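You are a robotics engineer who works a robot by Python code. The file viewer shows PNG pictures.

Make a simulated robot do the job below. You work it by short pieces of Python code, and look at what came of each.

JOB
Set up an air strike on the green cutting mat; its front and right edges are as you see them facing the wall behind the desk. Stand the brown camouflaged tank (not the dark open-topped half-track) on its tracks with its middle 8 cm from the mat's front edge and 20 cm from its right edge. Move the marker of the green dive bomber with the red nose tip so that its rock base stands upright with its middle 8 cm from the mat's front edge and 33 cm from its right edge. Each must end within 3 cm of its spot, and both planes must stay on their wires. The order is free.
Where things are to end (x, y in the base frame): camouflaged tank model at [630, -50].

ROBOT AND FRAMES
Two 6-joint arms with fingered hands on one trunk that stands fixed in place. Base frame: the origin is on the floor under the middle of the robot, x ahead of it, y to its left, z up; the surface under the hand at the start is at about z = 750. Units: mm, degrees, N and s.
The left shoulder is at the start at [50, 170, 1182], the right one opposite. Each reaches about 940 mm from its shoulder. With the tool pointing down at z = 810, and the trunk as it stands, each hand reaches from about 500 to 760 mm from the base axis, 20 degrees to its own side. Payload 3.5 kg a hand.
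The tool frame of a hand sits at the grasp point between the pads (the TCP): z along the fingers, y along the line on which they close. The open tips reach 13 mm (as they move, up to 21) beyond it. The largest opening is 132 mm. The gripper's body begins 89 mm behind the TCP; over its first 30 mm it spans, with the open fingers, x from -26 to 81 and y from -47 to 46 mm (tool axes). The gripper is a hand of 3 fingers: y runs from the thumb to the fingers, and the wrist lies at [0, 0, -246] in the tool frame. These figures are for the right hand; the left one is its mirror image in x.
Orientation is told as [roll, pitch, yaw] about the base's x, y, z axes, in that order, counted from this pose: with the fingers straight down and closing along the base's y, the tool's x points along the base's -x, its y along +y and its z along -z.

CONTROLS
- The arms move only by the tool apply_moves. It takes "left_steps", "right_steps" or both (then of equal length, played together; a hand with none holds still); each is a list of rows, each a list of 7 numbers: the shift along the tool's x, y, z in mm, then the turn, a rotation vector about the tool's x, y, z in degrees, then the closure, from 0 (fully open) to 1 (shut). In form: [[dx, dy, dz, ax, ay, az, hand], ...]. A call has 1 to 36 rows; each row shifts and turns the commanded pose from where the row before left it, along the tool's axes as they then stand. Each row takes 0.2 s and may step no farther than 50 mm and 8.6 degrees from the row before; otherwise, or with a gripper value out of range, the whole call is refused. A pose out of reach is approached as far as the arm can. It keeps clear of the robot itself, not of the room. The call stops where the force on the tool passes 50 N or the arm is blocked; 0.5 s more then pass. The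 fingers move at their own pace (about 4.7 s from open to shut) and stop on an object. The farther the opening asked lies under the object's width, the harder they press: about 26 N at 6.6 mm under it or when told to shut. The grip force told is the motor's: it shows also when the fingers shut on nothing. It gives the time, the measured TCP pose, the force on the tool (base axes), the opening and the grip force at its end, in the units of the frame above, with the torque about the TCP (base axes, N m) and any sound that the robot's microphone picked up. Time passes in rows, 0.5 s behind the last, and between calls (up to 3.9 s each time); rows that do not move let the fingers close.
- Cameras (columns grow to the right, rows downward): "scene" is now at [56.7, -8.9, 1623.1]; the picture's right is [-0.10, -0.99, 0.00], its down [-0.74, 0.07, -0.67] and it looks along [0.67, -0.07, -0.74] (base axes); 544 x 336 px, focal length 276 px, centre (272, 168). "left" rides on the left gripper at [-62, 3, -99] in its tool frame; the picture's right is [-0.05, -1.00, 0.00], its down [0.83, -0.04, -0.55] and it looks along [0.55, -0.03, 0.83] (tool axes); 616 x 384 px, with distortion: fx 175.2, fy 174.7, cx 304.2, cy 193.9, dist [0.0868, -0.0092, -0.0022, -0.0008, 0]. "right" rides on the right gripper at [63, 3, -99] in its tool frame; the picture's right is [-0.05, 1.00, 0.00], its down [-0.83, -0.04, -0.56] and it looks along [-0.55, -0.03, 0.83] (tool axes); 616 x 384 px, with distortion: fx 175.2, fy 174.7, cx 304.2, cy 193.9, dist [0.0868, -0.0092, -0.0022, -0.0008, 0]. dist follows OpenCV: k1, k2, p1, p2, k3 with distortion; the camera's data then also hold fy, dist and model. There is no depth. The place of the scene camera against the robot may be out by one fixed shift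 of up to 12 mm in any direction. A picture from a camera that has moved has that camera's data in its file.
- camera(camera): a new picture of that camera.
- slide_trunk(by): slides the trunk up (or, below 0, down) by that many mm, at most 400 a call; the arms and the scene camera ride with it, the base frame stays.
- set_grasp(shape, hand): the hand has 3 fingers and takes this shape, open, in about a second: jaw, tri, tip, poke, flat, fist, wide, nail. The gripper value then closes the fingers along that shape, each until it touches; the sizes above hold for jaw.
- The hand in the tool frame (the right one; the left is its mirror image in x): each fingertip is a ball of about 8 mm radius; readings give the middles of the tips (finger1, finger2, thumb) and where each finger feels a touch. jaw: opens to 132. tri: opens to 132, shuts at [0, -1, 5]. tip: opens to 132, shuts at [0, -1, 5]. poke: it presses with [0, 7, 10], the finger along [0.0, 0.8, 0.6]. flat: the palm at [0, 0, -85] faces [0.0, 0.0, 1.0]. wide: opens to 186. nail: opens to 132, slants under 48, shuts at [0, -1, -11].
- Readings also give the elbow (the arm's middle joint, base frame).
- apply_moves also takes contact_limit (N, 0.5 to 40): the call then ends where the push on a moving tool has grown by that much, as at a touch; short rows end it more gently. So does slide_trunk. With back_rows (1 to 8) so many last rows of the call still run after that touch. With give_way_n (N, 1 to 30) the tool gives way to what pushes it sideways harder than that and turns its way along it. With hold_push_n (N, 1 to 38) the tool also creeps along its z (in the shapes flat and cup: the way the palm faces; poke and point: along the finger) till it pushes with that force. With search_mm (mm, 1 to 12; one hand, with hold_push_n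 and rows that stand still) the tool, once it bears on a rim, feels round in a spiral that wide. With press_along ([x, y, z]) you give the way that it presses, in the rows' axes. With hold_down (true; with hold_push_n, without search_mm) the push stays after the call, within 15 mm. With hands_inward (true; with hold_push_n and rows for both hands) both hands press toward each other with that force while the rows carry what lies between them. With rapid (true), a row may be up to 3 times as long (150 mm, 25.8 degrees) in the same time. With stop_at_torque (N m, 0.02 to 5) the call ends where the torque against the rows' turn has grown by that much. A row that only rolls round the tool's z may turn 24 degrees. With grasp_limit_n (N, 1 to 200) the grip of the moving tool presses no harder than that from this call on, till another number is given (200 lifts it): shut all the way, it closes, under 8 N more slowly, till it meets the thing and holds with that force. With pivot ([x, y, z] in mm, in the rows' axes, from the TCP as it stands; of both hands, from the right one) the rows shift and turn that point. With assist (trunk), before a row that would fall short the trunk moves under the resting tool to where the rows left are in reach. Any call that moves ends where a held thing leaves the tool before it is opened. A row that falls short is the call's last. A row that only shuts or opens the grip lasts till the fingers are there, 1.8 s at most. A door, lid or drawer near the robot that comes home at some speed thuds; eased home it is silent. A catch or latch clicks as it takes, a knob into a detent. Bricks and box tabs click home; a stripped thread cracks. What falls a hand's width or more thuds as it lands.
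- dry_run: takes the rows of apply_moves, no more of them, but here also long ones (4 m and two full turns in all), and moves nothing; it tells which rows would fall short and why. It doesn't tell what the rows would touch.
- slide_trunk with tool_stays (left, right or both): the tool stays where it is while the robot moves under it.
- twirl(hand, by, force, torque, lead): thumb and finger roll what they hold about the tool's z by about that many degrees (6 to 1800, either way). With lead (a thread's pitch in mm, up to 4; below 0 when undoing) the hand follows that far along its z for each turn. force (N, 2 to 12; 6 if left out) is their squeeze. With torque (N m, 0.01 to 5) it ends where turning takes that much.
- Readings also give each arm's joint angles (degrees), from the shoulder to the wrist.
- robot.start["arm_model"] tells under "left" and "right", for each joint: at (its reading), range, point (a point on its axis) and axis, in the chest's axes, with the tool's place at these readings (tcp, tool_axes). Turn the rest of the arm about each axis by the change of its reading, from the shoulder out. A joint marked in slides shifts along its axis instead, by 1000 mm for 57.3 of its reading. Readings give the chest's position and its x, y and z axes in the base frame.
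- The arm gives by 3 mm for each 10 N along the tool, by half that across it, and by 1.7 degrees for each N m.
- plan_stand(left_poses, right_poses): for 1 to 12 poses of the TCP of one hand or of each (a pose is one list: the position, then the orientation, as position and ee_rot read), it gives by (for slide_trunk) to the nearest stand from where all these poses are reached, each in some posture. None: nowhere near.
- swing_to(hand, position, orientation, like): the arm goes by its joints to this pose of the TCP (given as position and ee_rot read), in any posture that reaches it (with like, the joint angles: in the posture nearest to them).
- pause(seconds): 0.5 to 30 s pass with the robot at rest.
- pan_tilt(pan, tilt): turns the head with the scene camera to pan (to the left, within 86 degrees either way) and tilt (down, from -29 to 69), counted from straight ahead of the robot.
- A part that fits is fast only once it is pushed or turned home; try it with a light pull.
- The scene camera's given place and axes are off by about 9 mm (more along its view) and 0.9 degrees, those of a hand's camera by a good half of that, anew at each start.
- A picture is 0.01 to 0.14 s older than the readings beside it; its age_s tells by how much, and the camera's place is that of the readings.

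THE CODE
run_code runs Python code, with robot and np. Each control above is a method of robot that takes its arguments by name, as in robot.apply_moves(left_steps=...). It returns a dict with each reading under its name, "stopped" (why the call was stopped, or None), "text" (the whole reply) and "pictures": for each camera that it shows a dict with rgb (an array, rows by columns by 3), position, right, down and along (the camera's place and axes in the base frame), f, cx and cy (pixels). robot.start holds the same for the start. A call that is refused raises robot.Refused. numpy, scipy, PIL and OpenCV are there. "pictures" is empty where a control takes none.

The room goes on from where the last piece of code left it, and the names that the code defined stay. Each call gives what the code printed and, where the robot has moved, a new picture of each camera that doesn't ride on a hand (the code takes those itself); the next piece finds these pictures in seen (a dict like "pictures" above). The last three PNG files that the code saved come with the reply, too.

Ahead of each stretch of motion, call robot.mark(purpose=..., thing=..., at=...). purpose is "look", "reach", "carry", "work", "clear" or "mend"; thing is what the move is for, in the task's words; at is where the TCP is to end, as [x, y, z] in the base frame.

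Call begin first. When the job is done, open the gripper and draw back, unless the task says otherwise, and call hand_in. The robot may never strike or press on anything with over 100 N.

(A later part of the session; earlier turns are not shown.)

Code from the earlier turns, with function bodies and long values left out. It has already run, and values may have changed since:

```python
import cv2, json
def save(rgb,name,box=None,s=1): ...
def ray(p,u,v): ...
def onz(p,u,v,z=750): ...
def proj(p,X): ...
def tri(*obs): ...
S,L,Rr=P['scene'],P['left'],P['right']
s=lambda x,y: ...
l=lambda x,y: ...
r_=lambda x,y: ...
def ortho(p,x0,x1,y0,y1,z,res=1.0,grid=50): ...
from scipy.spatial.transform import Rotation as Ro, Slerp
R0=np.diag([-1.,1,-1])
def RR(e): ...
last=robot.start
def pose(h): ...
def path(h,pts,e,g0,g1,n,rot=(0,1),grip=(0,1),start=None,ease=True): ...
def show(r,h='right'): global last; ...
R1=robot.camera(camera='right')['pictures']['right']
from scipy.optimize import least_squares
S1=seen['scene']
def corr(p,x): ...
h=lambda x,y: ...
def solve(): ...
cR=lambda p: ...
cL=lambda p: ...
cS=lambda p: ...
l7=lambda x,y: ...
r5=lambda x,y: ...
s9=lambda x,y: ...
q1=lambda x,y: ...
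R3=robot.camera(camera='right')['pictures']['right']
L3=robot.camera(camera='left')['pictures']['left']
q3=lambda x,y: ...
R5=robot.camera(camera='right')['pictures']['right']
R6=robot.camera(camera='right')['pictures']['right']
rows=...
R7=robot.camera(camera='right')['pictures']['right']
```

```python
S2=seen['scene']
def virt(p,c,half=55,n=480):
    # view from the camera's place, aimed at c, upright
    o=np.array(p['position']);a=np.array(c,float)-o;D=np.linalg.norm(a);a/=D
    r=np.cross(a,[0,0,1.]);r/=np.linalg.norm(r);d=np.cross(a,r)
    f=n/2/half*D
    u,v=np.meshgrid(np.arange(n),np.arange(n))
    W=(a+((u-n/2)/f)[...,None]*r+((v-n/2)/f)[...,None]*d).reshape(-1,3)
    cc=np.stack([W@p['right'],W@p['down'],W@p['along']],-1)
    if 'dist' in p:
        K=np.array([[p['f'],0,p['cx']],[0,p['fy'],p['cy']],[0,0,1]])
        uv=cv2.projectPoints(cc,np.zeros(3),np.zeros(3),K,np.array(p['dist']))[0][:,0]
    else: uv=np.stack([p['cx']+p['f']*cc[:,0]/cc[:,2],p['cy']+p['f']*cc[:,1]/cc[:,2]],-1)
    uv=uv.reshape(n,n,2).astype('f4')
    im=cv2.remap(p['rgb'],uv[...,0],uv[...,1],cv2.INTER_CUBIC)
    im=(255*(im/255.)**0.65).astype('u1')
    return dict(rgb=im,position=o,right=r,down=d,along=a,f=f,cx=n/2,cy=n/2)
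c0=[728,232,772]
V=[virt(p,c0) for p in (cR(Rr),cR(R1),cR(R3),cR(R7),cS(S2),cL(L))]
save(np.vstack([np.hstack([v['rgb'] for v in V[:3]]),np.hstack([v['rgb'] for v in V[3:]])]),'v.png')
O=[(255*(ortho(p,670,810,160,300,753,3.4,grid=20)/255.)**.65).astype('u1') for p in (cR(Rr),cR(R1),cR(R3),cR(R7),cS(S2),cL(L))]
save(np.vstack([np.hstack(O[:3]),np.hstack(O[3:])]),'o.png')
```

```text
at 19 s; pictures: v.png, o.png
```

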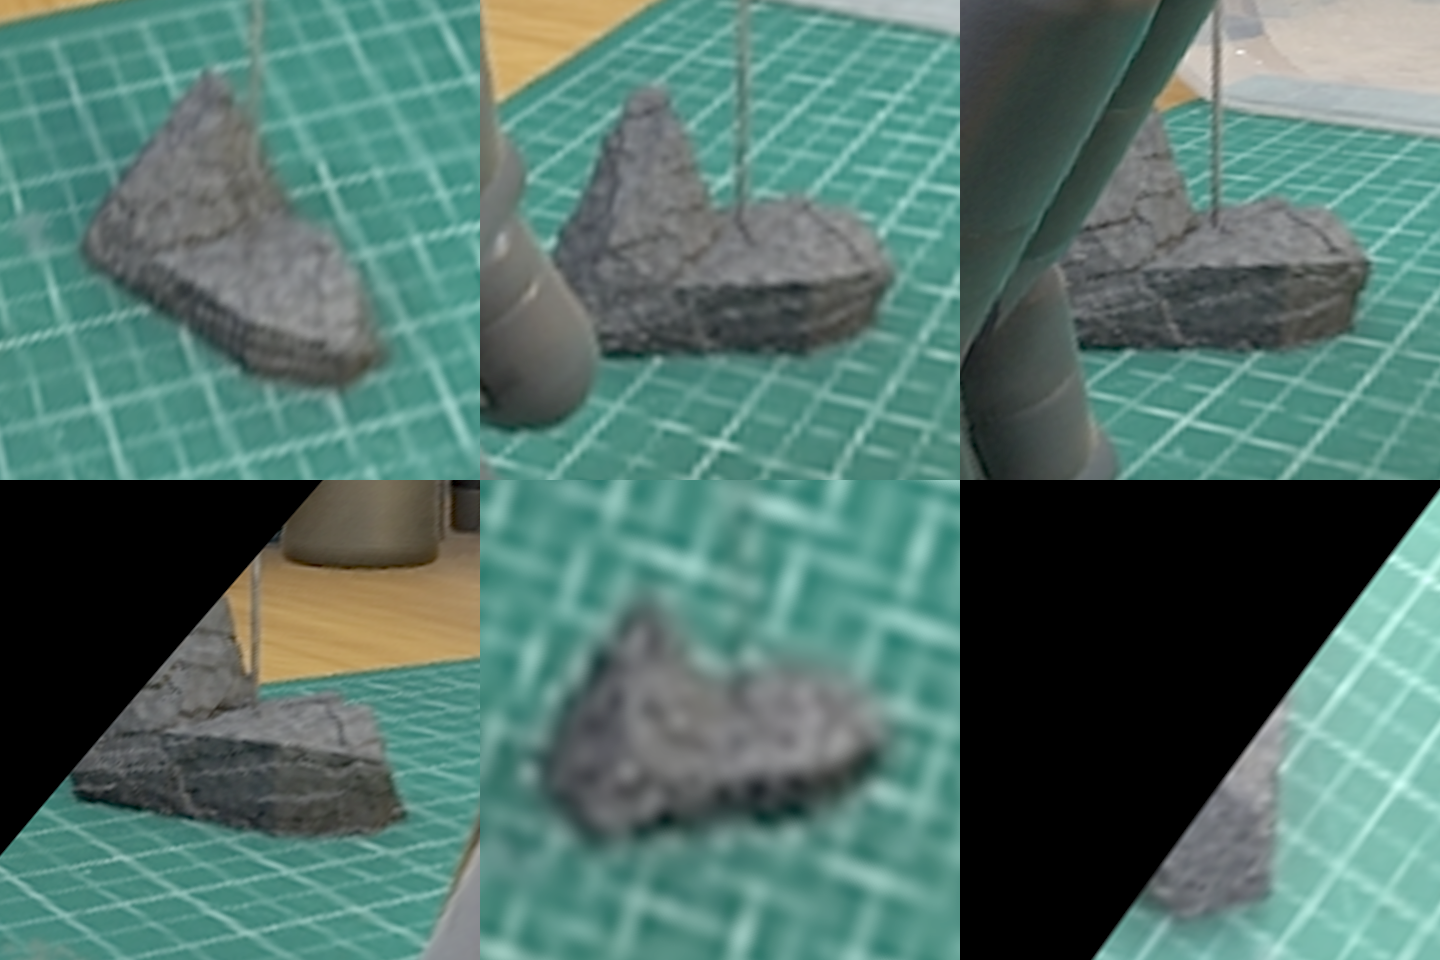

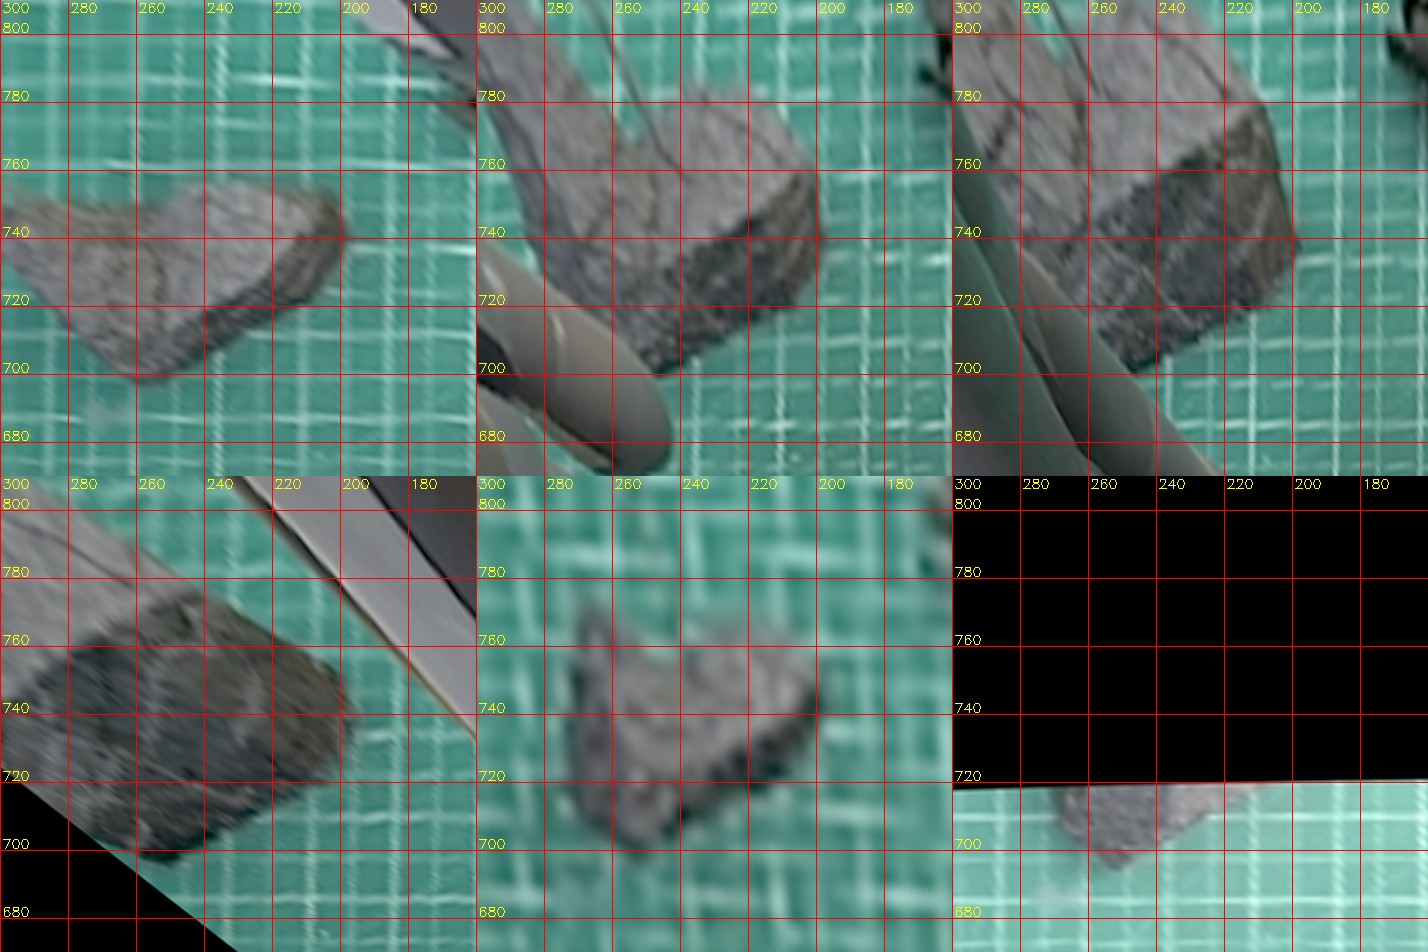

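```python
nn=np.array([np.cos(np.radians(28)),np.sin(np.radians(28)),0]);ll=np.array([-nn[1],nn[0],0]);W0=np.array([727,227.6,753])
loc=lambda X:np.array([(X-W0)@nn,(X-W0)@ll,X[2]-753])
for k,o in dict(rf=[(1,413,270),(2,411,262),(3,387,277)],bk=[(1,325,197),(2,315,200),(3,338,213),(0,330,228)],bk2=[(1,373,210),(2,370,210),(3,373,227)],jf=[(1,200,287),(2,183,268),(3,165,255),(0,155,252)],jb=[(1,242,212),(2,240,215),(0,285,210)],wire=[(1,263,228),(2,256,226),(3,256,230)],peak=[(0,212,72),(1,168,90),(4,165,118)]).items():
    X,e=tri(*[(V[i],u,v) for i,u,v in o]);print(k,X,e,loc(X))
for b in [(697,252),(720,208),(740,198),(708,268)]: print(b,loc(np.r_[b,753]))
for uv in [(500,365),(675,365),(550,485)]:
    o,d=ray(cL(L3),400+uv[0]/7,uv[1]/7);print('box',[o+d*(y-o[1])/d[1] for y in (150,120)])
def fk(hd,q):
    m=robot.start['arm_model'][hd];T=np.eye(4)
    for i in range(7):
        a=np.array(m['axis'][i]);pt=np.array(m['point'][i]);dq=q[i]-m['at'][i];M=np.eye(4)
        if m['slides'][i]: M[:3,3]=a*dq/57.3*1000
        else:
            Rm=Ro.from_rotvec(a*dq,degrees=True).as_matrix();M[:3,:3]=Rm;M[:3,3]=pt-Rm@pt
        T=T@M
    C=np.array(last['chest axes']).T
    return np.array(last['chest position'])+C@(T[:3,:3]@m['tcp']+T[:3,3]),C@T[:3,:3]@np.array(m['tool_axes']).T
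def ik(hd,p,R,q0):
    def f(q):
        a,b=fk(hd,q);return np.r_[a-p,3*Ro.from_matrix(b.T@R).as_rotvec(degrees=True),q[2]]
    return least_squares(f,q0).x
for e,q7 in (([0,-48,-62],0),([0,33,118],180),([0,40,110],180)):
    print(e,ik('left',np.array([722,240,772]),RR(e),[16,72,0,14,0,-70,q7]))
```

```text
rf [741.1 194.7 768.9] [1.4, 0.7, 1.3] [ -3.  -35.7  15.9]
bk [746.3 220.7 778.3] [2.0, 0.9, 0.8, 1.8] [ 13.8 -15.2  25.3]
bk2 [747.1 207.5 777.2] [0.7, 0.6, 0.5] [  8.3 -27.2  24.2]
jf [708.9 234.1 771.1] [1.9, 1.4, 0.8, 1.3] [-12.9  14.2  18.1]
jb [740.9 238.2 771.9] [0.9, 1.2, 0.5] [17.2  2.8 18.9]
wire [729.9 228.  775.2] [0.8, 0.8, 0.3] [ 2.7 -1.  22.2]
peak [728.1 250.2 806.8] [1.0, 1.0, 0.3] [11.6 19.4 53.8]
(697, 252) [-15.   35.6   0. ]
(720, 208) [-15.4 -14.    0. ]
(740, 198) [ -2.4 -32.2   0. ]
(708, 268) [ 2.2 44.6  0. ]
box [array([641.7, 150. , 881.4]), array([645.5, 120. , 839.4])]
box [array([637.8, 150. , 924.2]), array([641.2, 120. , 887.4])]
box [array([621.3, 150. , 910.8]), array([622.7, 120. , 872.4])]
[0, -48, -62] [ 21.6  68.8   0.   14.7  51.2 -71.4 -12.1]
[0, 33, 118] [ 17.2  72.3  -0.   14.3  34.8 -69.4 179.1]
[0, 40, 110] [ 19.5  71.4   0.   15.6  41.6 -75.5 168.1]
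at 19 s; pictures: none, as the robot has not moved
```

```python
robot.mark(purpose='clear',thing='brown camouflaged tank',at=[530,-230,900])
rows=[[0,0,0,0,0,0,0.48]]+path('right',[[625,-51,812],[590,-85,850],[530,-230,900]],[0,-8,10],0.48,0.0,14,grip=(0.05,0.6))
d=robot.dry_run(right_steps=rows)['text'];print(d)
if d.startswith('every'):
    show(robot.apply_moves(right_steps=rows))
    R8=robot.camera(camera='right')['pictures']['right']
    save(R8['rgb'][::-1,::-1],'r.png',None,2)
```

```text
every row is in reach
right fingertips at the last pose, as now bent (base frame): [[513.0, -204.0, 894.0], [536.0, -199.0, 897.0], [534.0, -258.0, 896.0]]
stopped None
time_s: 23.9
right_position: [529.3, -230.8, 899.5]
right_ee_rot: [0.0, -8.0, 10.2]
right_wrist_force: [-0.2, -0.6, -0.4]
right_moment: [-0.02, 0.0, -0.02]
right_gripper_width: 131.6
right_finger_force: 0.0
right_shape: jaw
right_fingertips: [[11.8, 74.2, 5.0], [-12.2, 73.9, 5.0], [0.1, -75.0, 4.1]]
right_joint angles: [8.6, 85.4, 0.0, 1.7, 2.6, -77.8, -109.0]
right_elbow: [394.4, -223.2, 1154.1]
right joints allow a turn about the tool's z of: [280.0, -60.0]
trunk travel left (down, up): [-667.0, 43.0]
chest position: [0.9, 0.1, 1180.8]
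chest axes: [[1.0, 0.0, -0.0009], [0.0, 1.0, -0.0002], [0.0009, 0.0002, 1.0]]
head pan, tilt: [-5.7, 47.9]
at 24 s; pictures: scene, r.png
```

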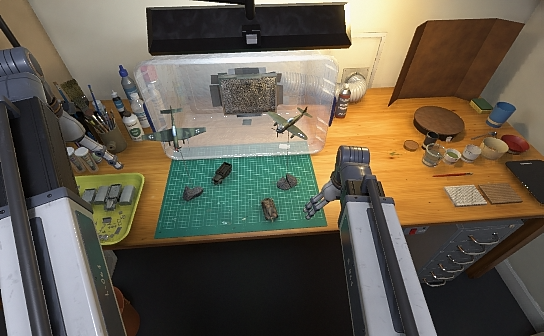

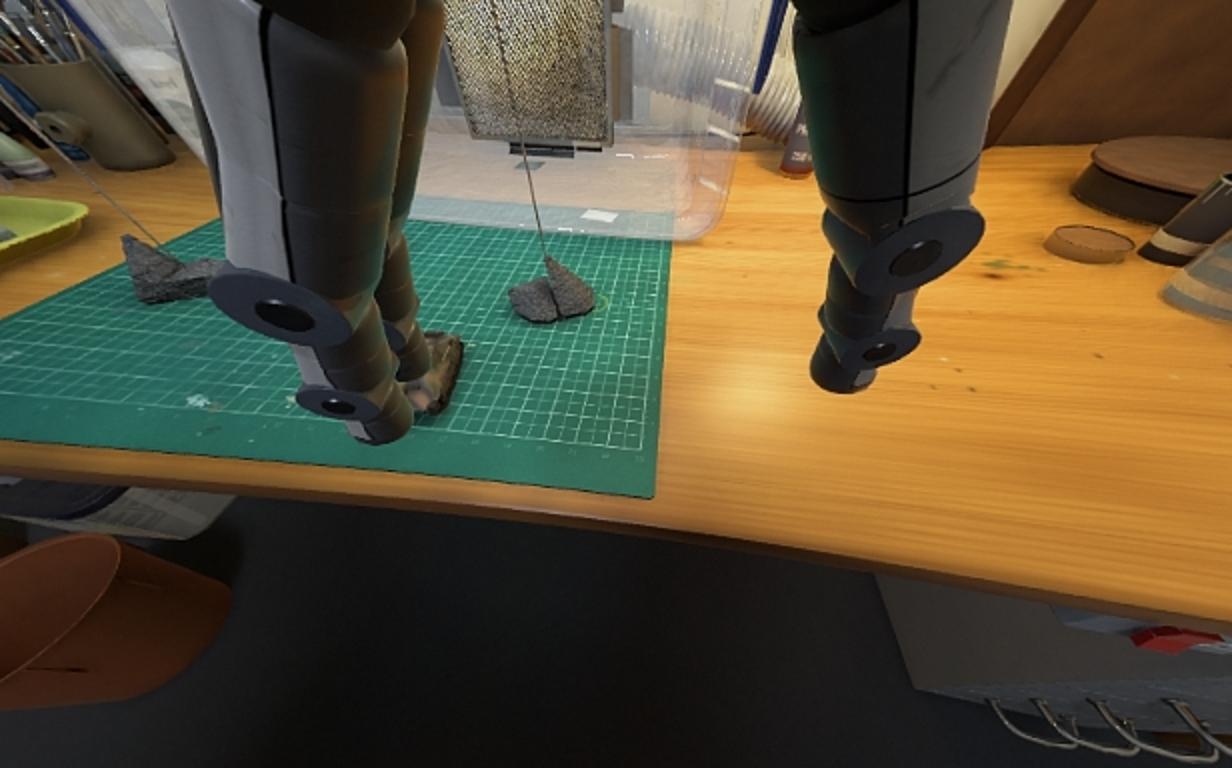

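```python
S3=seen['scene']
print('FR corner',onz(cR(R8),615-(654/2-.5),383-(498/2-.5),753))
st={k:onz(*s9(*uv),z) for k,(uv,z) in dict(mid=((355,350),1060),nose=((375,495),1050),nose2=((375,495),1020),lt=((60,385),1060),lt2=((60,385),1040),rt=((640,310),1060),lg=((272,530),1040),lg2=((272,530),1010),gear=((312,455),1015),tail=((320,100),1090)).items()}
print(st)
plane=np.array(list(st.values())+[(st['mid']+st['lt2'])/2])
wire=np.array([[728.5,228,z] for z in range(780,1050,10)])
def poses(hd,rows):
    p,R=pose(hd);out=[]
    for r in rows:
        p=p+R@r[:3];R=R@Ro.from_rotvec(r[3:6],degrees=True).as_matrix();out.append((p,R,r[6]))
    return out
def clear(p,R,g,pts):
    w=8+66*(1-g)
    sph=[([0,w,5],22),([0,-w,5],12),([0,w+5,-45],26),([0,-w-5,-45],16),([0,0,-115],52),([-62,0,-104],26),([0,0,-180],48),([0,0,-246],58)]
    C=[(p+R@c,r) for c,r in sph];wr=C[-1][0];sh=np.array([50,170,1182.])
    C+=[(wr+(sh-wr)*t,65) for t in (.12,.25,.4)]
    return min(np.linalg.norm(pts-c,axis=1).min()-r for c,r in C)
E=[0,-44,-62]
rows=path('left',[[575,365,985],[640,322,872],[696,292,824]],E,0,0.36,22,rot=(0.0,0.85),grip=(0.1,0.8))
q=last['left_joint angles']
for p,R,g in poses('left',rows):
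    q=ik('left',p,R,q);print(p,round(clear(p,R,g,plane)),round(clear(p,R,g,wire)),q)
print(robot.dry_run(left_steps=rows)['text'])
```

```text
FR corner [ 551.3 -250.3  753. ]
{'mid': array([ 728.7,  229. , 1060. ]), 'nose': array([ 667.3,  216.1, 1050. ]), 'nose2': array([ 699.4,  228.1, 1020. ]), 'lt': array([ 718.6,  324. , 1060. ]), 'lt2': array([ 742.2,  336. , 1040. ]), 'rt': array([ 742.1,  134.6, 1060. ]), 'lg': array([ 664.1,  251.2, 1040. ]), 'lg2': array([ 695.5,  264.7, 1010. ]), 'gear': array([ 727. ,  254.9, 1015. ]), 'tail': array([ 831.5,  248.7, 1090. ])}
[ 544.   393.3 1116.3] 145 207 [  24.7  108.5    0.     8.6    0.9 -107.9   64.2]
[ 545.1  391.8 1106.3] 141 205 [  25.1  107.6   -0.     8.2    2.2 -106.2   62.3]
[ 546.9  389.8 1094.1] 137 202 [  25.5  106.5   -0.     7.8    3.8 -104.2   59.9]
[ 549.3  387.2 1079.9] 133 200 [  26.1  105.1    0.     7.4    5.8 -101.8   56.9]
[ 552.5  384.1 1064.1] 130 198 [ 26.7 103.4   0.    7.    8.  -99.2  53.5]
[ 556.4  380.5 1047.1] 128 196 [ 27.3 101.5  -0.    6.7  10.6 -96.5  49.5]
[ 561.2  376.4 1029.1] 126 194 [ 27.9  99.3   0.    6.5  13.3 -93.7  45.1]
[ 566.7  371.8 1010.5] 119 185 [ 28.5  96.9  -0.    6.3  16.4 -91.   40.1]
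[572.8 366.8 991.6] 110 176 [ 29.1  94.4  -0.    6.3  19.5 -88.4  34.8]
[579.6 361.4 972.5] 102 167 [ 29.7  91.8   0.    6.4  22.9 -86.1  29.1]
[587.9 355.3 953.4] 95 158 [ 30.   89.1   0.    6.7  26.3 -84.1  23.2]
[597.5 348.7 934.5] 90 150 [ 30.2  86.5  -0.    7.2  29.7 -82.5  17.2]
[608.  341.8 916.4] 86 143 [ 30.2  84.    0.    7.8  33.  -81.3  11.3]
[619.1 334.8 899.5] 82 132 [ 30.2  81.7  -0.    8.6  36.1 -80.6   5.6]
[630.3 327.9 884.1] 80 117 [ 30.   79.7  -0.    9.4  39.  -80.3   0.2]
[641.2 321.3 870.6] 75 103 [ 29.7  77.9  -0.   10.3  41.7 -80.4  -4.8]
[652.2 315.  858.8] 72 91 [ 29.4  76.5   0.   11.2  44.  -80.7  -9.3]
[663.2 309.  848.6] 67 81 [ 28.6  75.6  -0.   11.8  44.8 -80.1 -10.5]
[673.6 303.5 840.1] 63 74 [ 27.7  75.    0.   12.3  45.  -79.  -10.3]
[682.8 298.7 833.2] 61 69 [ 26.9  74.5   0.   12.8  45.2 -78.2 -10.1]
[690.4 294.9 827.8] 60 66 [ 26.3  74.2  -0.   13.1  45.3 -77.5  -9.9]
[696. 292. 824.] 60 64 [ 25.8  74.    0.   13.4  45.4 -77.   -9.7]
every row is in reach
left fingertips at the last pose, as now bent (base frame): [[766.0, 314.0, 830.0], [758.0, 329.0, 813.0], [630.0, 253.0, 823.0]]
at 24 s; pictures: scene
```

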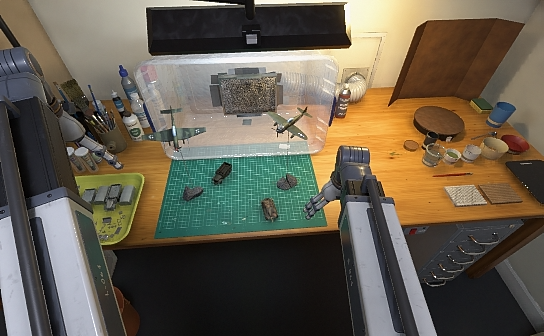

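```python
robot.mark(purpose='reach',thing="rock base of the green dive bomber's marker",at=[719,248,774])
show(robot.apply_moves(left_steps=rows),'left')
L4=robot.camera(camera='left')['pictures']['left'];last4=last
save(L4['rgb'],'l.png',None,2)
V4=virt(cL(L4),c0,n=800);save(V4['rgb'],'v.png')
save(ortho(cL(L4),540,840,30,370,753,3.4,grid=20),'o.png')
```

```text
stopped None
time_s: 29.1
left_position: [695.3, 289.1, 824.6]
left_ee_rot: [0.0, -44.0, -61.8]
left_wrist_force: [0.1, 0.4, 0.2]
left_moment: [-0.01, 0.05, 0.03]
left_gripper_width: 83.4
left_finger_force: 0.1
left_shape: jaw
left_fingertips: [[-11.7, 49.7, 5.1], [11.9, 49.7, 6.0], [0.1, -51.0, 4.2]]
left_joint angles: [25.7, 74.1, 0.0, 13.2, 45.5, -76.9, -9.6]
left_elbow: [525.8, 398.6, 1033.5]
left joints allow a turn about the tool's z of: [160.0, -180.0]
trunk travel left (down, up): [-667.0, 43.0]
chest position: [1.0, 0.1, 1180.8]
chest axes: [[1.0, 0.0, -0.0009], [0.0, 1.0, -0.0002], [0.0009, 0.0002, 1.0]]
head pan, tilt: [-5.7, 47.9]
at 29 s; pictures: scene, l.png, v.png, o.png
```

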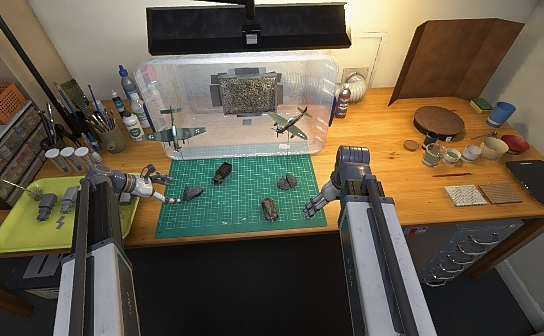

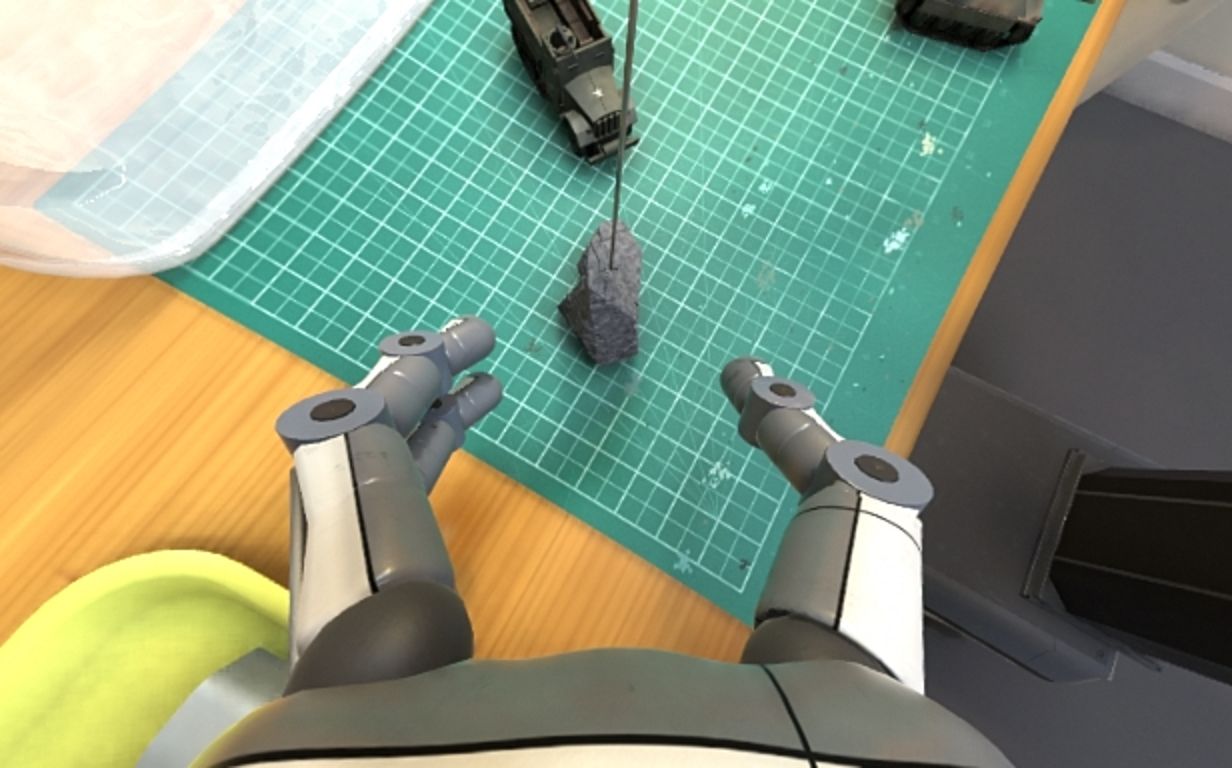

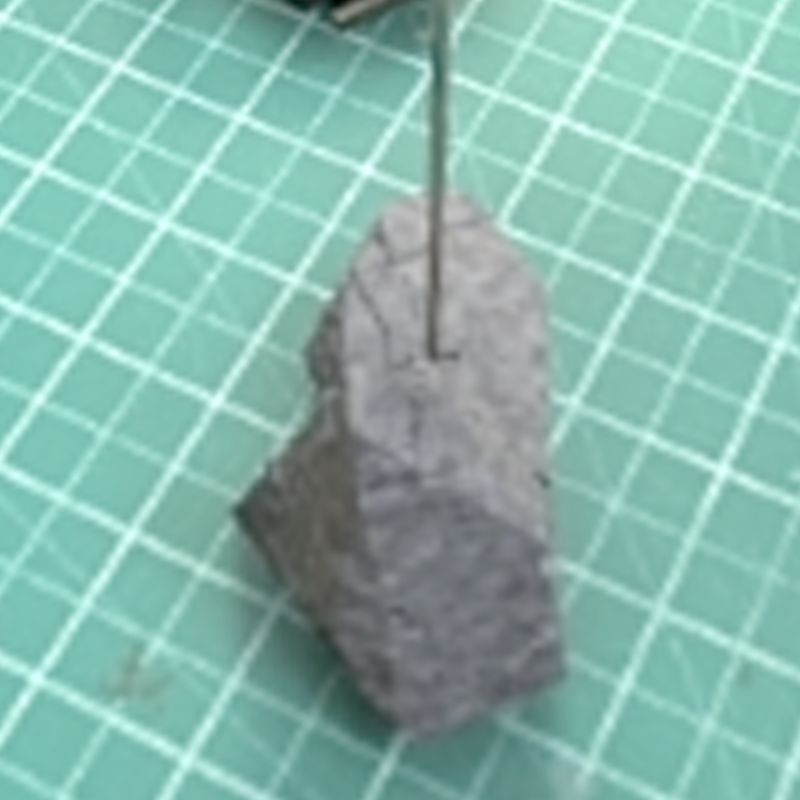

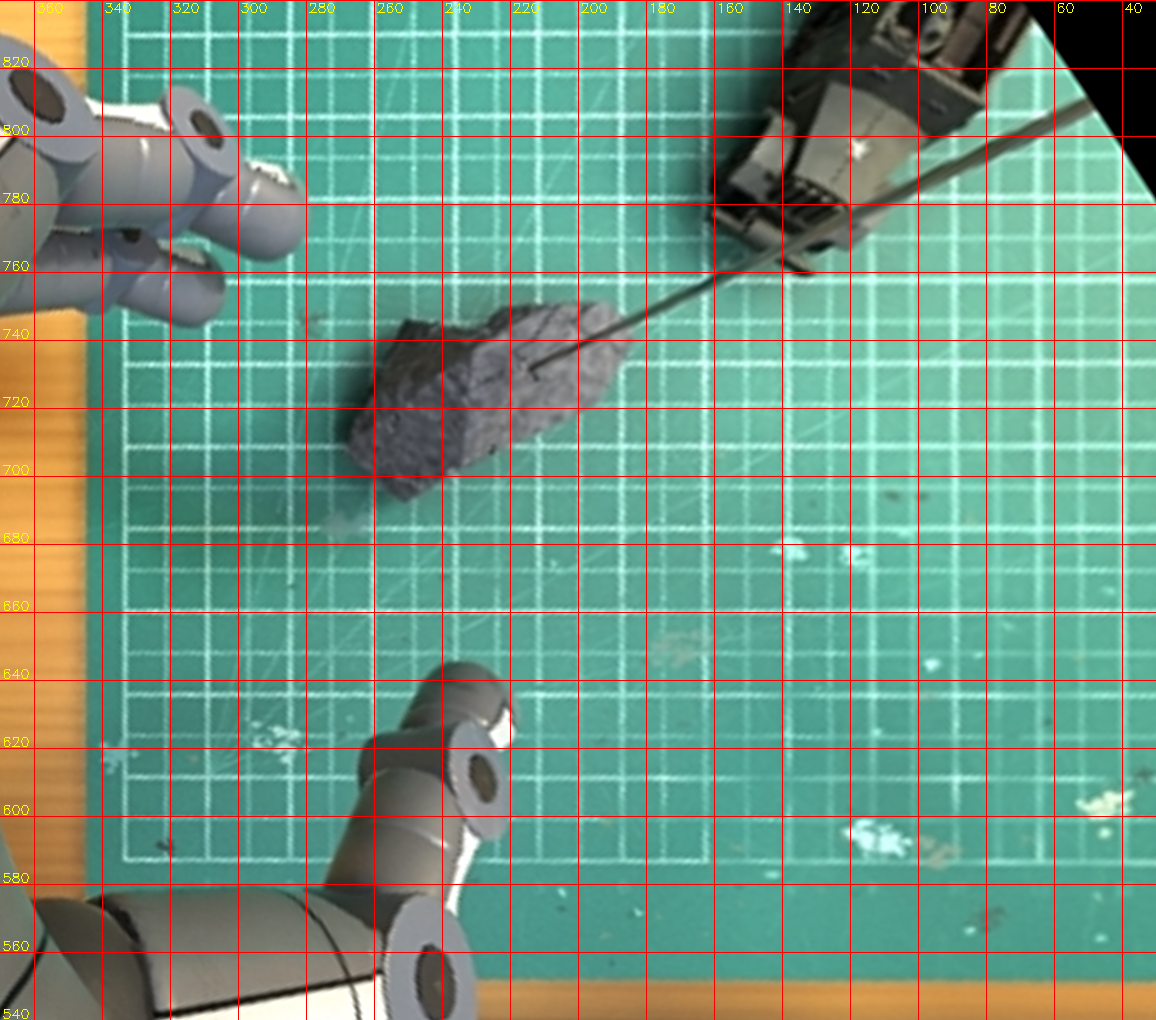

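```python
glob=lambda v:W0+v[0]*nn+v[1]*ll+np.array([0,0,v[2]])
print('peak',loc(tri((V[0],212,72),(V[1],168,90),(V4,352,440))[0]),'wire',loc(tri((V[1],263,228),(V[3],256,230),(V4,435,357))[0]))
X,e=tri((V4,545,545),(V[1],120,275),(V[0],100,235));print('sh',loc(X),e)
for uv in [(235,512),(320,635),(400,740),(430,742),(567,675),(305,355),(312,420)]: print(uv,loc(onz(V4,*uv,753)))
from scipy.spatial import ConvexHull
PK=np.array([(-18,35.7,0),(1.3,45,0),(5.7,42.7,0),(26.9,12.2,0),(15,-3,0),(-16,10,0),(-13,14,18),(15,3,19),(12,19,54),(8,23,52),(-13,28,17),(2,5,22)],float)
SL=np.array([(-15.4,-14,0),(-2.4,-32,0),(10,-30,0),(19,-12,0),(16,5,0),(-16,20,0),(-3,-35,16),(13.8,-15,25),(8.3,-27,24),(-13,14,18),(13,3,23),(-14,-15,17)],float)
def wf(v):
    im=np.ascontiguousarray(v['rgb'].copy())
    for Q,col in ((PK,(255,0,0)),(SL,(255,255,0))):
        for pt in Q: cv2.circle(im,tuple(int(a) for a in proj(v,glob(pt))),3,col,-1)
    return im
VV=[virt(p,c0,n=560) for p in (cR(Rr),cR(R1),cR(R8),cL(L4))]
save(np.vstack([np.hstack([wf(v) for v in VV[:2]]),np.hstack([wf(v) for v in VV[2:]])]),'v.png')
```

```text
peak [10.8 21.6 52.3] wire [-0.9 -1.9 23.3]
sh [-16.7  27.7  21.6] [2.0, 2.1, 2.2]
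(235, 512) [27.2 11.7  0. ]
(320, 635) [14.5 30.6  0. ]
(400, 740) [ 3.5 45.5  0. ]
(430, 742) [-0.6 45.8  0. ]
(567, 675) [-19.8  36.7   0. ]
(305, 355) [ 17.5 -14.6   0. ]
(312, 420) [16.2 -3.3  0. ]
at 29 s; pictures: v.png
```

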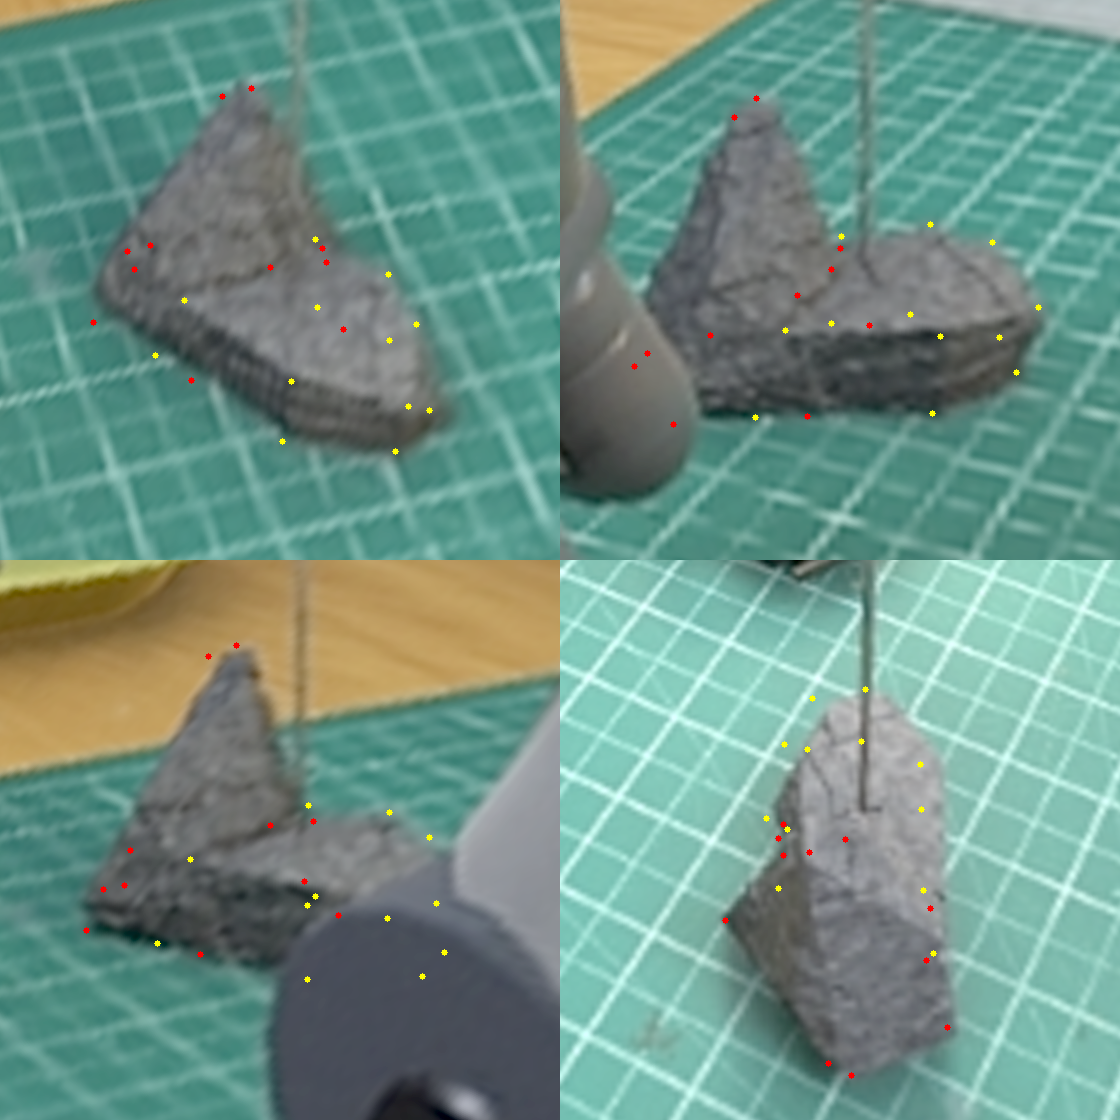

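```python
from scipy.spatial import cKDTree
from scipy.optimize import linprog
PK=np.array([(-19.8,36.7,0),(-.6,45.8,0),(3.5,45.5,0),(27,11.7,0),(15,-3,0),(-18,10,0),(-16,14,18),(13,3,19),(10.8,20,53),(7,22,51),(-17,26,17),(0,5,22)],float)
SL=np.array([(-18.4,-14,0),(-5,-32,0),(6,-29,0),(17.5,-14,0),(15,5,0),(-18.5,20,0),(-5,-36,16),(10.5,-15,25),(5.3,-27,24),(-17,20,18),(10,3,23),(-18,-15,17)],float)
def surf(Q):
    H=ConvexHull(Q);o=[]
    for sx in H.simplices:
        a,b,c=Q[sx];n=int(max(np.linalg.norm(b-a),np.linalg.norm(c-a))/0.5)+1
        u,v=np.meshgrid(np.linspace(0,1,n),np.linspace(0,1,n));m=u+v<=1.0001
        o.append(a+u[m][:,None]*(b-a)+v[m][:,None]*(c-a))
    return np.vstack(o)
toG=lambda Q:W0+Q[:,:1]*nn+Q[:,1:2]*ll+Q[:,2:]*np.array([0,0,1.])
M=[toG(np.vstack([surf(PK),surf(SL)])),toG(surf(np.vstack([PK,SL])))]
def gpose(l0,yaw,th,roll,low=11,n0=2):
    R=Ro.from_euler('z',yaw,degrees=True).as_matrix()@Ro.from_euler('x',roll,degrees=True).as_matrix()@RR([0,-th,0])
    c=glob([n0,l0,0]);c[2]=753+low-min((R@[12,y,0])[2] for y in (25,42))
    return c-R@[0,0,5],R
def contacts(p,R,G):
    T=(G-p)@R;out=[]
    for x,sg in ((12,1),(-12,1),(0,-1)):
        d2=(T[:,0]-x)**2+(T[:,2]-5)**2;m=d2<64
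        if not m.any(): return None
        y=sg*T[m,1]+np.sqrt(64-d2[m]);i=y.argmax();c=np.array([x,sg*y[i],5]);pt=T[m][i]
        out.append((p+R@pt,R@(pt-c)/8))
    return out
def minmu(C,com=glob([0,7,60]),w=1.3,F=14):
    if C is None: return 9
    for mu in np.arange(.1,1.5,.05):
        A=[];th=[]
        for j,(pt,n) in enumerate(C):
            a=np.cross(n,[0,0,1.]);a/=np.linalg.norm(a);b=np.cross(n,a)
            for t in np.arange(12)*np.pi/6:
                f=n+mu*(a*np.cos(t)+b*np.sin(t));A.append(np.r_[f,np.cross(pt-com,f),j==2])
        if linprog(np.zeros(36),A_eq=np.array(A).T,b_eq=[0,0,w,0,0,0,F]).status==0: return round(mu,2)
    return 9
for yaw in (-72,-62,-52,-42):
  for roll in (6,12):
    print(yaw,roll,[ (l0,[float(minmu(contacts(*gpose(l0,yaw,44,roll),G))) for G in M]) for l0 in (8,12,15,18,22,26)])
```

```text
-72 6 [(8, [0.5, 0.35]), (12, [0.5, 0.55]), (15, [0.6, 0.75]), (18, [0.7, 0.7]), (22, [0.6, 0.6]), (26, [0.6, 0.6])]
-72 12 [(8, [0.35, 0.3]), (12, [0.5, 0.45]), (15, [0.7, 0.7]), (18, [0.7, 0.7]), (22, [0.7, 0.65]), (26, [0.65, 0.6])]
-62 6 [(8, [0.5, 0.45]), (12, [0.5, 0.55]), (15, [0.45, 0.55]), (18, [0.45, 0.5]), (22, [0.45, 0.45]), (26, [0.6, 0.55])]
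-62 12 [(8, [0.4, 0.4]), (12, [0.5, 0.5]), (15, [0.45, 0.45]), (18, [0.45, 0.5]), (22, [0.4, 0.4]), (26, [0.55, 0.55])]
-52 6 [(8, [0.45, 0.45]), (12, [0.45, 0.45]), (15, [0.4, 0.45]), (18, [0.4, 0.45]), (22, [0.4, 0.4]), (26, [0.6, 0.6])]
-52 12 [(8, [0.35, 0.35]), (12, [0.45, 0.35]), (15, [0.45, 0.35]), (18, [0.5, 0.35]), (22, [0.5, 0.5]), (26, [0.55, 0.6])]
-42 6 [(8, [0.65, 0.55]), (12, [0.65, 0.7]), (15, [0.6, 0.7]), (18, [0.55, 0.65]), (22, [0.55, 0.65]), (26, [0.5, 0.65])]
-42 12 [(8, [0.65, 0.65]), (12, [0.65, 0.6]), (15, [0.65, 0.6]), (18, [0.7, 0.6]), (22, [0.7, 0.55]), (26, [0.7, 0.6])]
at 29 s; pictures: none, as the robot has not moved
```

```python
pg,Rg=gpose(17,-56,44,8,low=12,n0=0.5)
Eg=Ro.from_matrix(Rg@R0).as_euler('xyz',degrees=True);print(pg,Eg,[loc(c[0]) for c in contacts(pg,Rg,M[0])])
rows=path('left',[pg-Rg[:,2]*28,pg],Eg,0.36,0.52,11,rot=(0,0.65))
cl=[(round(clear(p,R,g,plane)),round(clear(p,R,g,wire))) for p,R,g in poses('left',rows)];print(cl)
d=robot.dry_run(left_steps=rows)['text'];print(d)
if d.startswith('every') and min(c[0] for c in cl)>25 and min(c[1] for c in cl)>12:
    robot.mark(purpose='reach',thing="rock base of the green dive bomber's marker",at=[float(v) for v in pg])
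    show(robot.apply_moves(left_steps=rows),'left')
    L5=robot.camera(camera='left')['pictures']['left']
    save(L5['rgb'],'l.png',(180,60,440,260),4)
    R9=robot.camera(camera='right')['pictures']['right']
    save(virt(cR(R9),[720,245,820],half=110,n=700)['rgb'],'v.png')
    print([loc(c[0]) for c in contacts(*pose('left'),M[0])])
```

```text
[717.1 245.4 773.3] [ 11.1 -43.5 -63.7] [array([16.7, 23.6, 10.3]), array([18.8, 15.3, 25.9]), array([-17.6,  14.1,  12.5])]
[(59, 58), (60, 55), (61, 50), (65, 45), (69, 40), (74, 35), (79, 31), (84, 27), (88, 24), (92, 23), (94, 22)]
every row is in reach
left fingertips at the last pose, as now bent (base frame): [[764.0, 263.0, 786.0], [756.0, 279.0, 769.0], [676.0, 216.0, 764.0]]
stopped None
time_s: 31.8
left_position: [716.2, 246.5, 773.7]
left_ee_rot: [10.8, -43.4, -63.7]
left_wrist_force: [-0.4, 0.0, 0.6]
left_moment: [0.02, -0.03, 0.02]
left_gripper_width: 63.0
left_finger_force: 0.0
left_shape: jaw
left_fingertips: [[-11.8, 40.1, 4.8], [11.5, 39.6, 4.7], [0.4, -41.0, 4.7]]
left_joint angles: [20.4, 68.5, 0.0, 12.1, 48.9, -60.0, -12.2]
left_elbow: [512.3, 342.6, 987.4]
left joints allow a turn about the tool's z of: [160.0, -180.0]
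trunk travel left (down, up): [-667.0, 43.0]
chest position: [1.0, 0.0, 1180.8]
chest axes: [[1.0, 0.0, -0.0009], [0.0, 1.0, -0.0001], [0.0009, 0.0001, 1.0]]
head pan, tilt: [-5.7, 47.9]
[array([15.7, 24.8, 10.8]), array([18.9, 15.8, 26.5]), array([-17.5,  15.5,  13. ])]
at 32 s; pictures: scene, l.png, v.png
```

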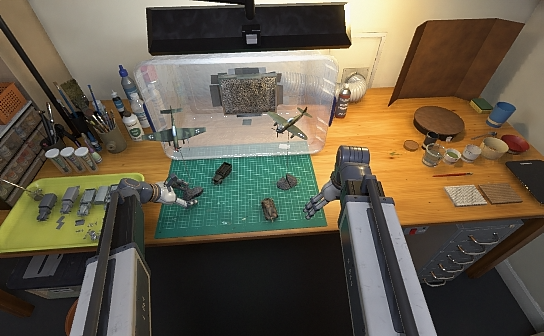

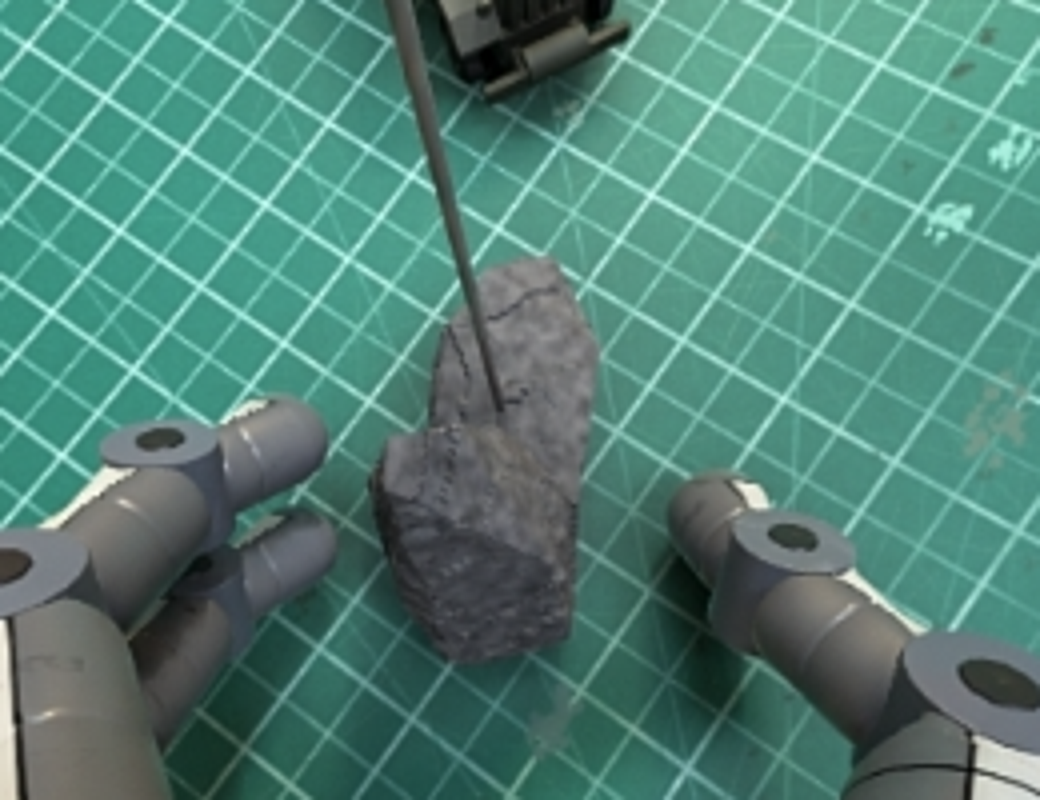

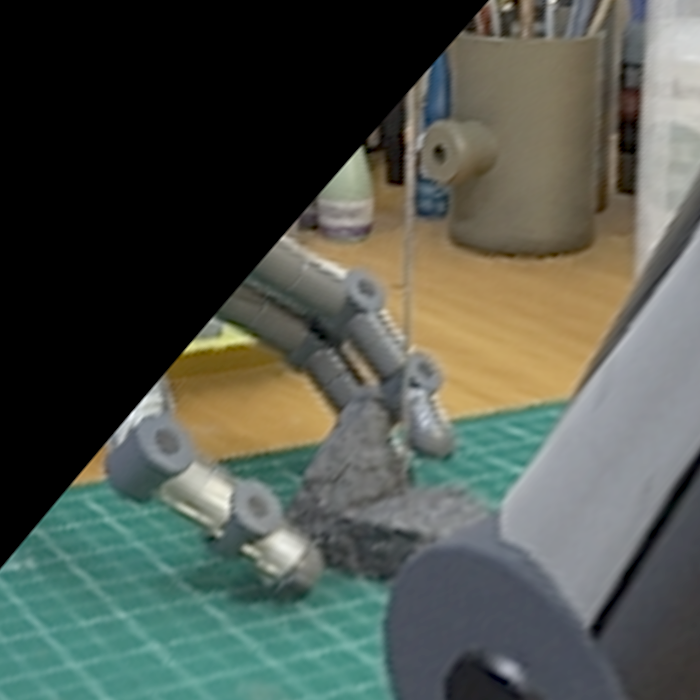

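```python
p,R=pose('left');cs=[(c[0]-p)@R for c in contacts(p,R,M[0])];print(cs)
dy=float(np.clip((max(cs[0][1],cs[1][1])+cs[2][1])/2+0.5,-3,3));print(dy)
rows=[[0,dy/2,0.3,0,0,0,0.58],[0,dy/2,0.3,0,0,0,0.64],[0,0,0,0,0,0,1.0]]
show(robot.apply_moves(left_steps=rows,grasp_limit_n=7),'left')
L6=robot.camera(camera='left')['pictures']['left']
save(L6['rgb'],'l.png',(180,60,440,260),4)
R9=robot.camera(camera='right')['pictures']['right']
save(virt(cR(R9),[720,245,790],half=80,n=700)['rgb'],'v.png')
S4=robot.camera(camera='scene')['pictures']['scene']
save(np.hstack([S3['rgb'][95:215,135:235],S4['rgb'][95:215,135:235]]),'s.png',None,6)
```

```text
[array([ 9.4, 15.1,  7.7]), array([-7.9, 19.5,  3.2]), array([  0.4, -18.3,   7. ])]
1.0842804248747289
stopped None
time_s: 33.9
left_position: [717.0, 245.5, 773.8]
left_ee_rot: [10.8, -43.4, -63.7]
left_wrist_force: [0.2, -0.4, 0.1]
left_moment: [-0.03, 0.01, -0.03]
left_gripper_width: 34.9
left_finger_force: 7.3
left_shape: jaw
left_fingertips: [[-12.7, 25.7, 5.2], [11.5, 27.1, 5.3], [-0.8, -23.9, 4.7]]
left_touch: [[-8.7, 20.4, 3.3], [11.8, 20.7, 7.1], [1.1, -17.8, 6.6]]
left_joint angles: [20.3, 68.6, 0.0, 12.2, 48.8, -60.1, -12.2]
left_elbow: [513.2, 343.2, 986.2]
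left joints allow a turn about the tool's z of: [160.0, -180.0]
trunk travel left (down, up): [-667.0, 43.0]
chest position: [1.0, -0.1, 1180.7]
chest axes: [[1.0, 0.0, -0.001], [0.0, 1.0, -0.0001], [0.001, 0.0001, 1.0]]
head pan, tilt: [-5.7, 47.9]
at 34 s; pictures: scene, l.png, v.png, s.png
```

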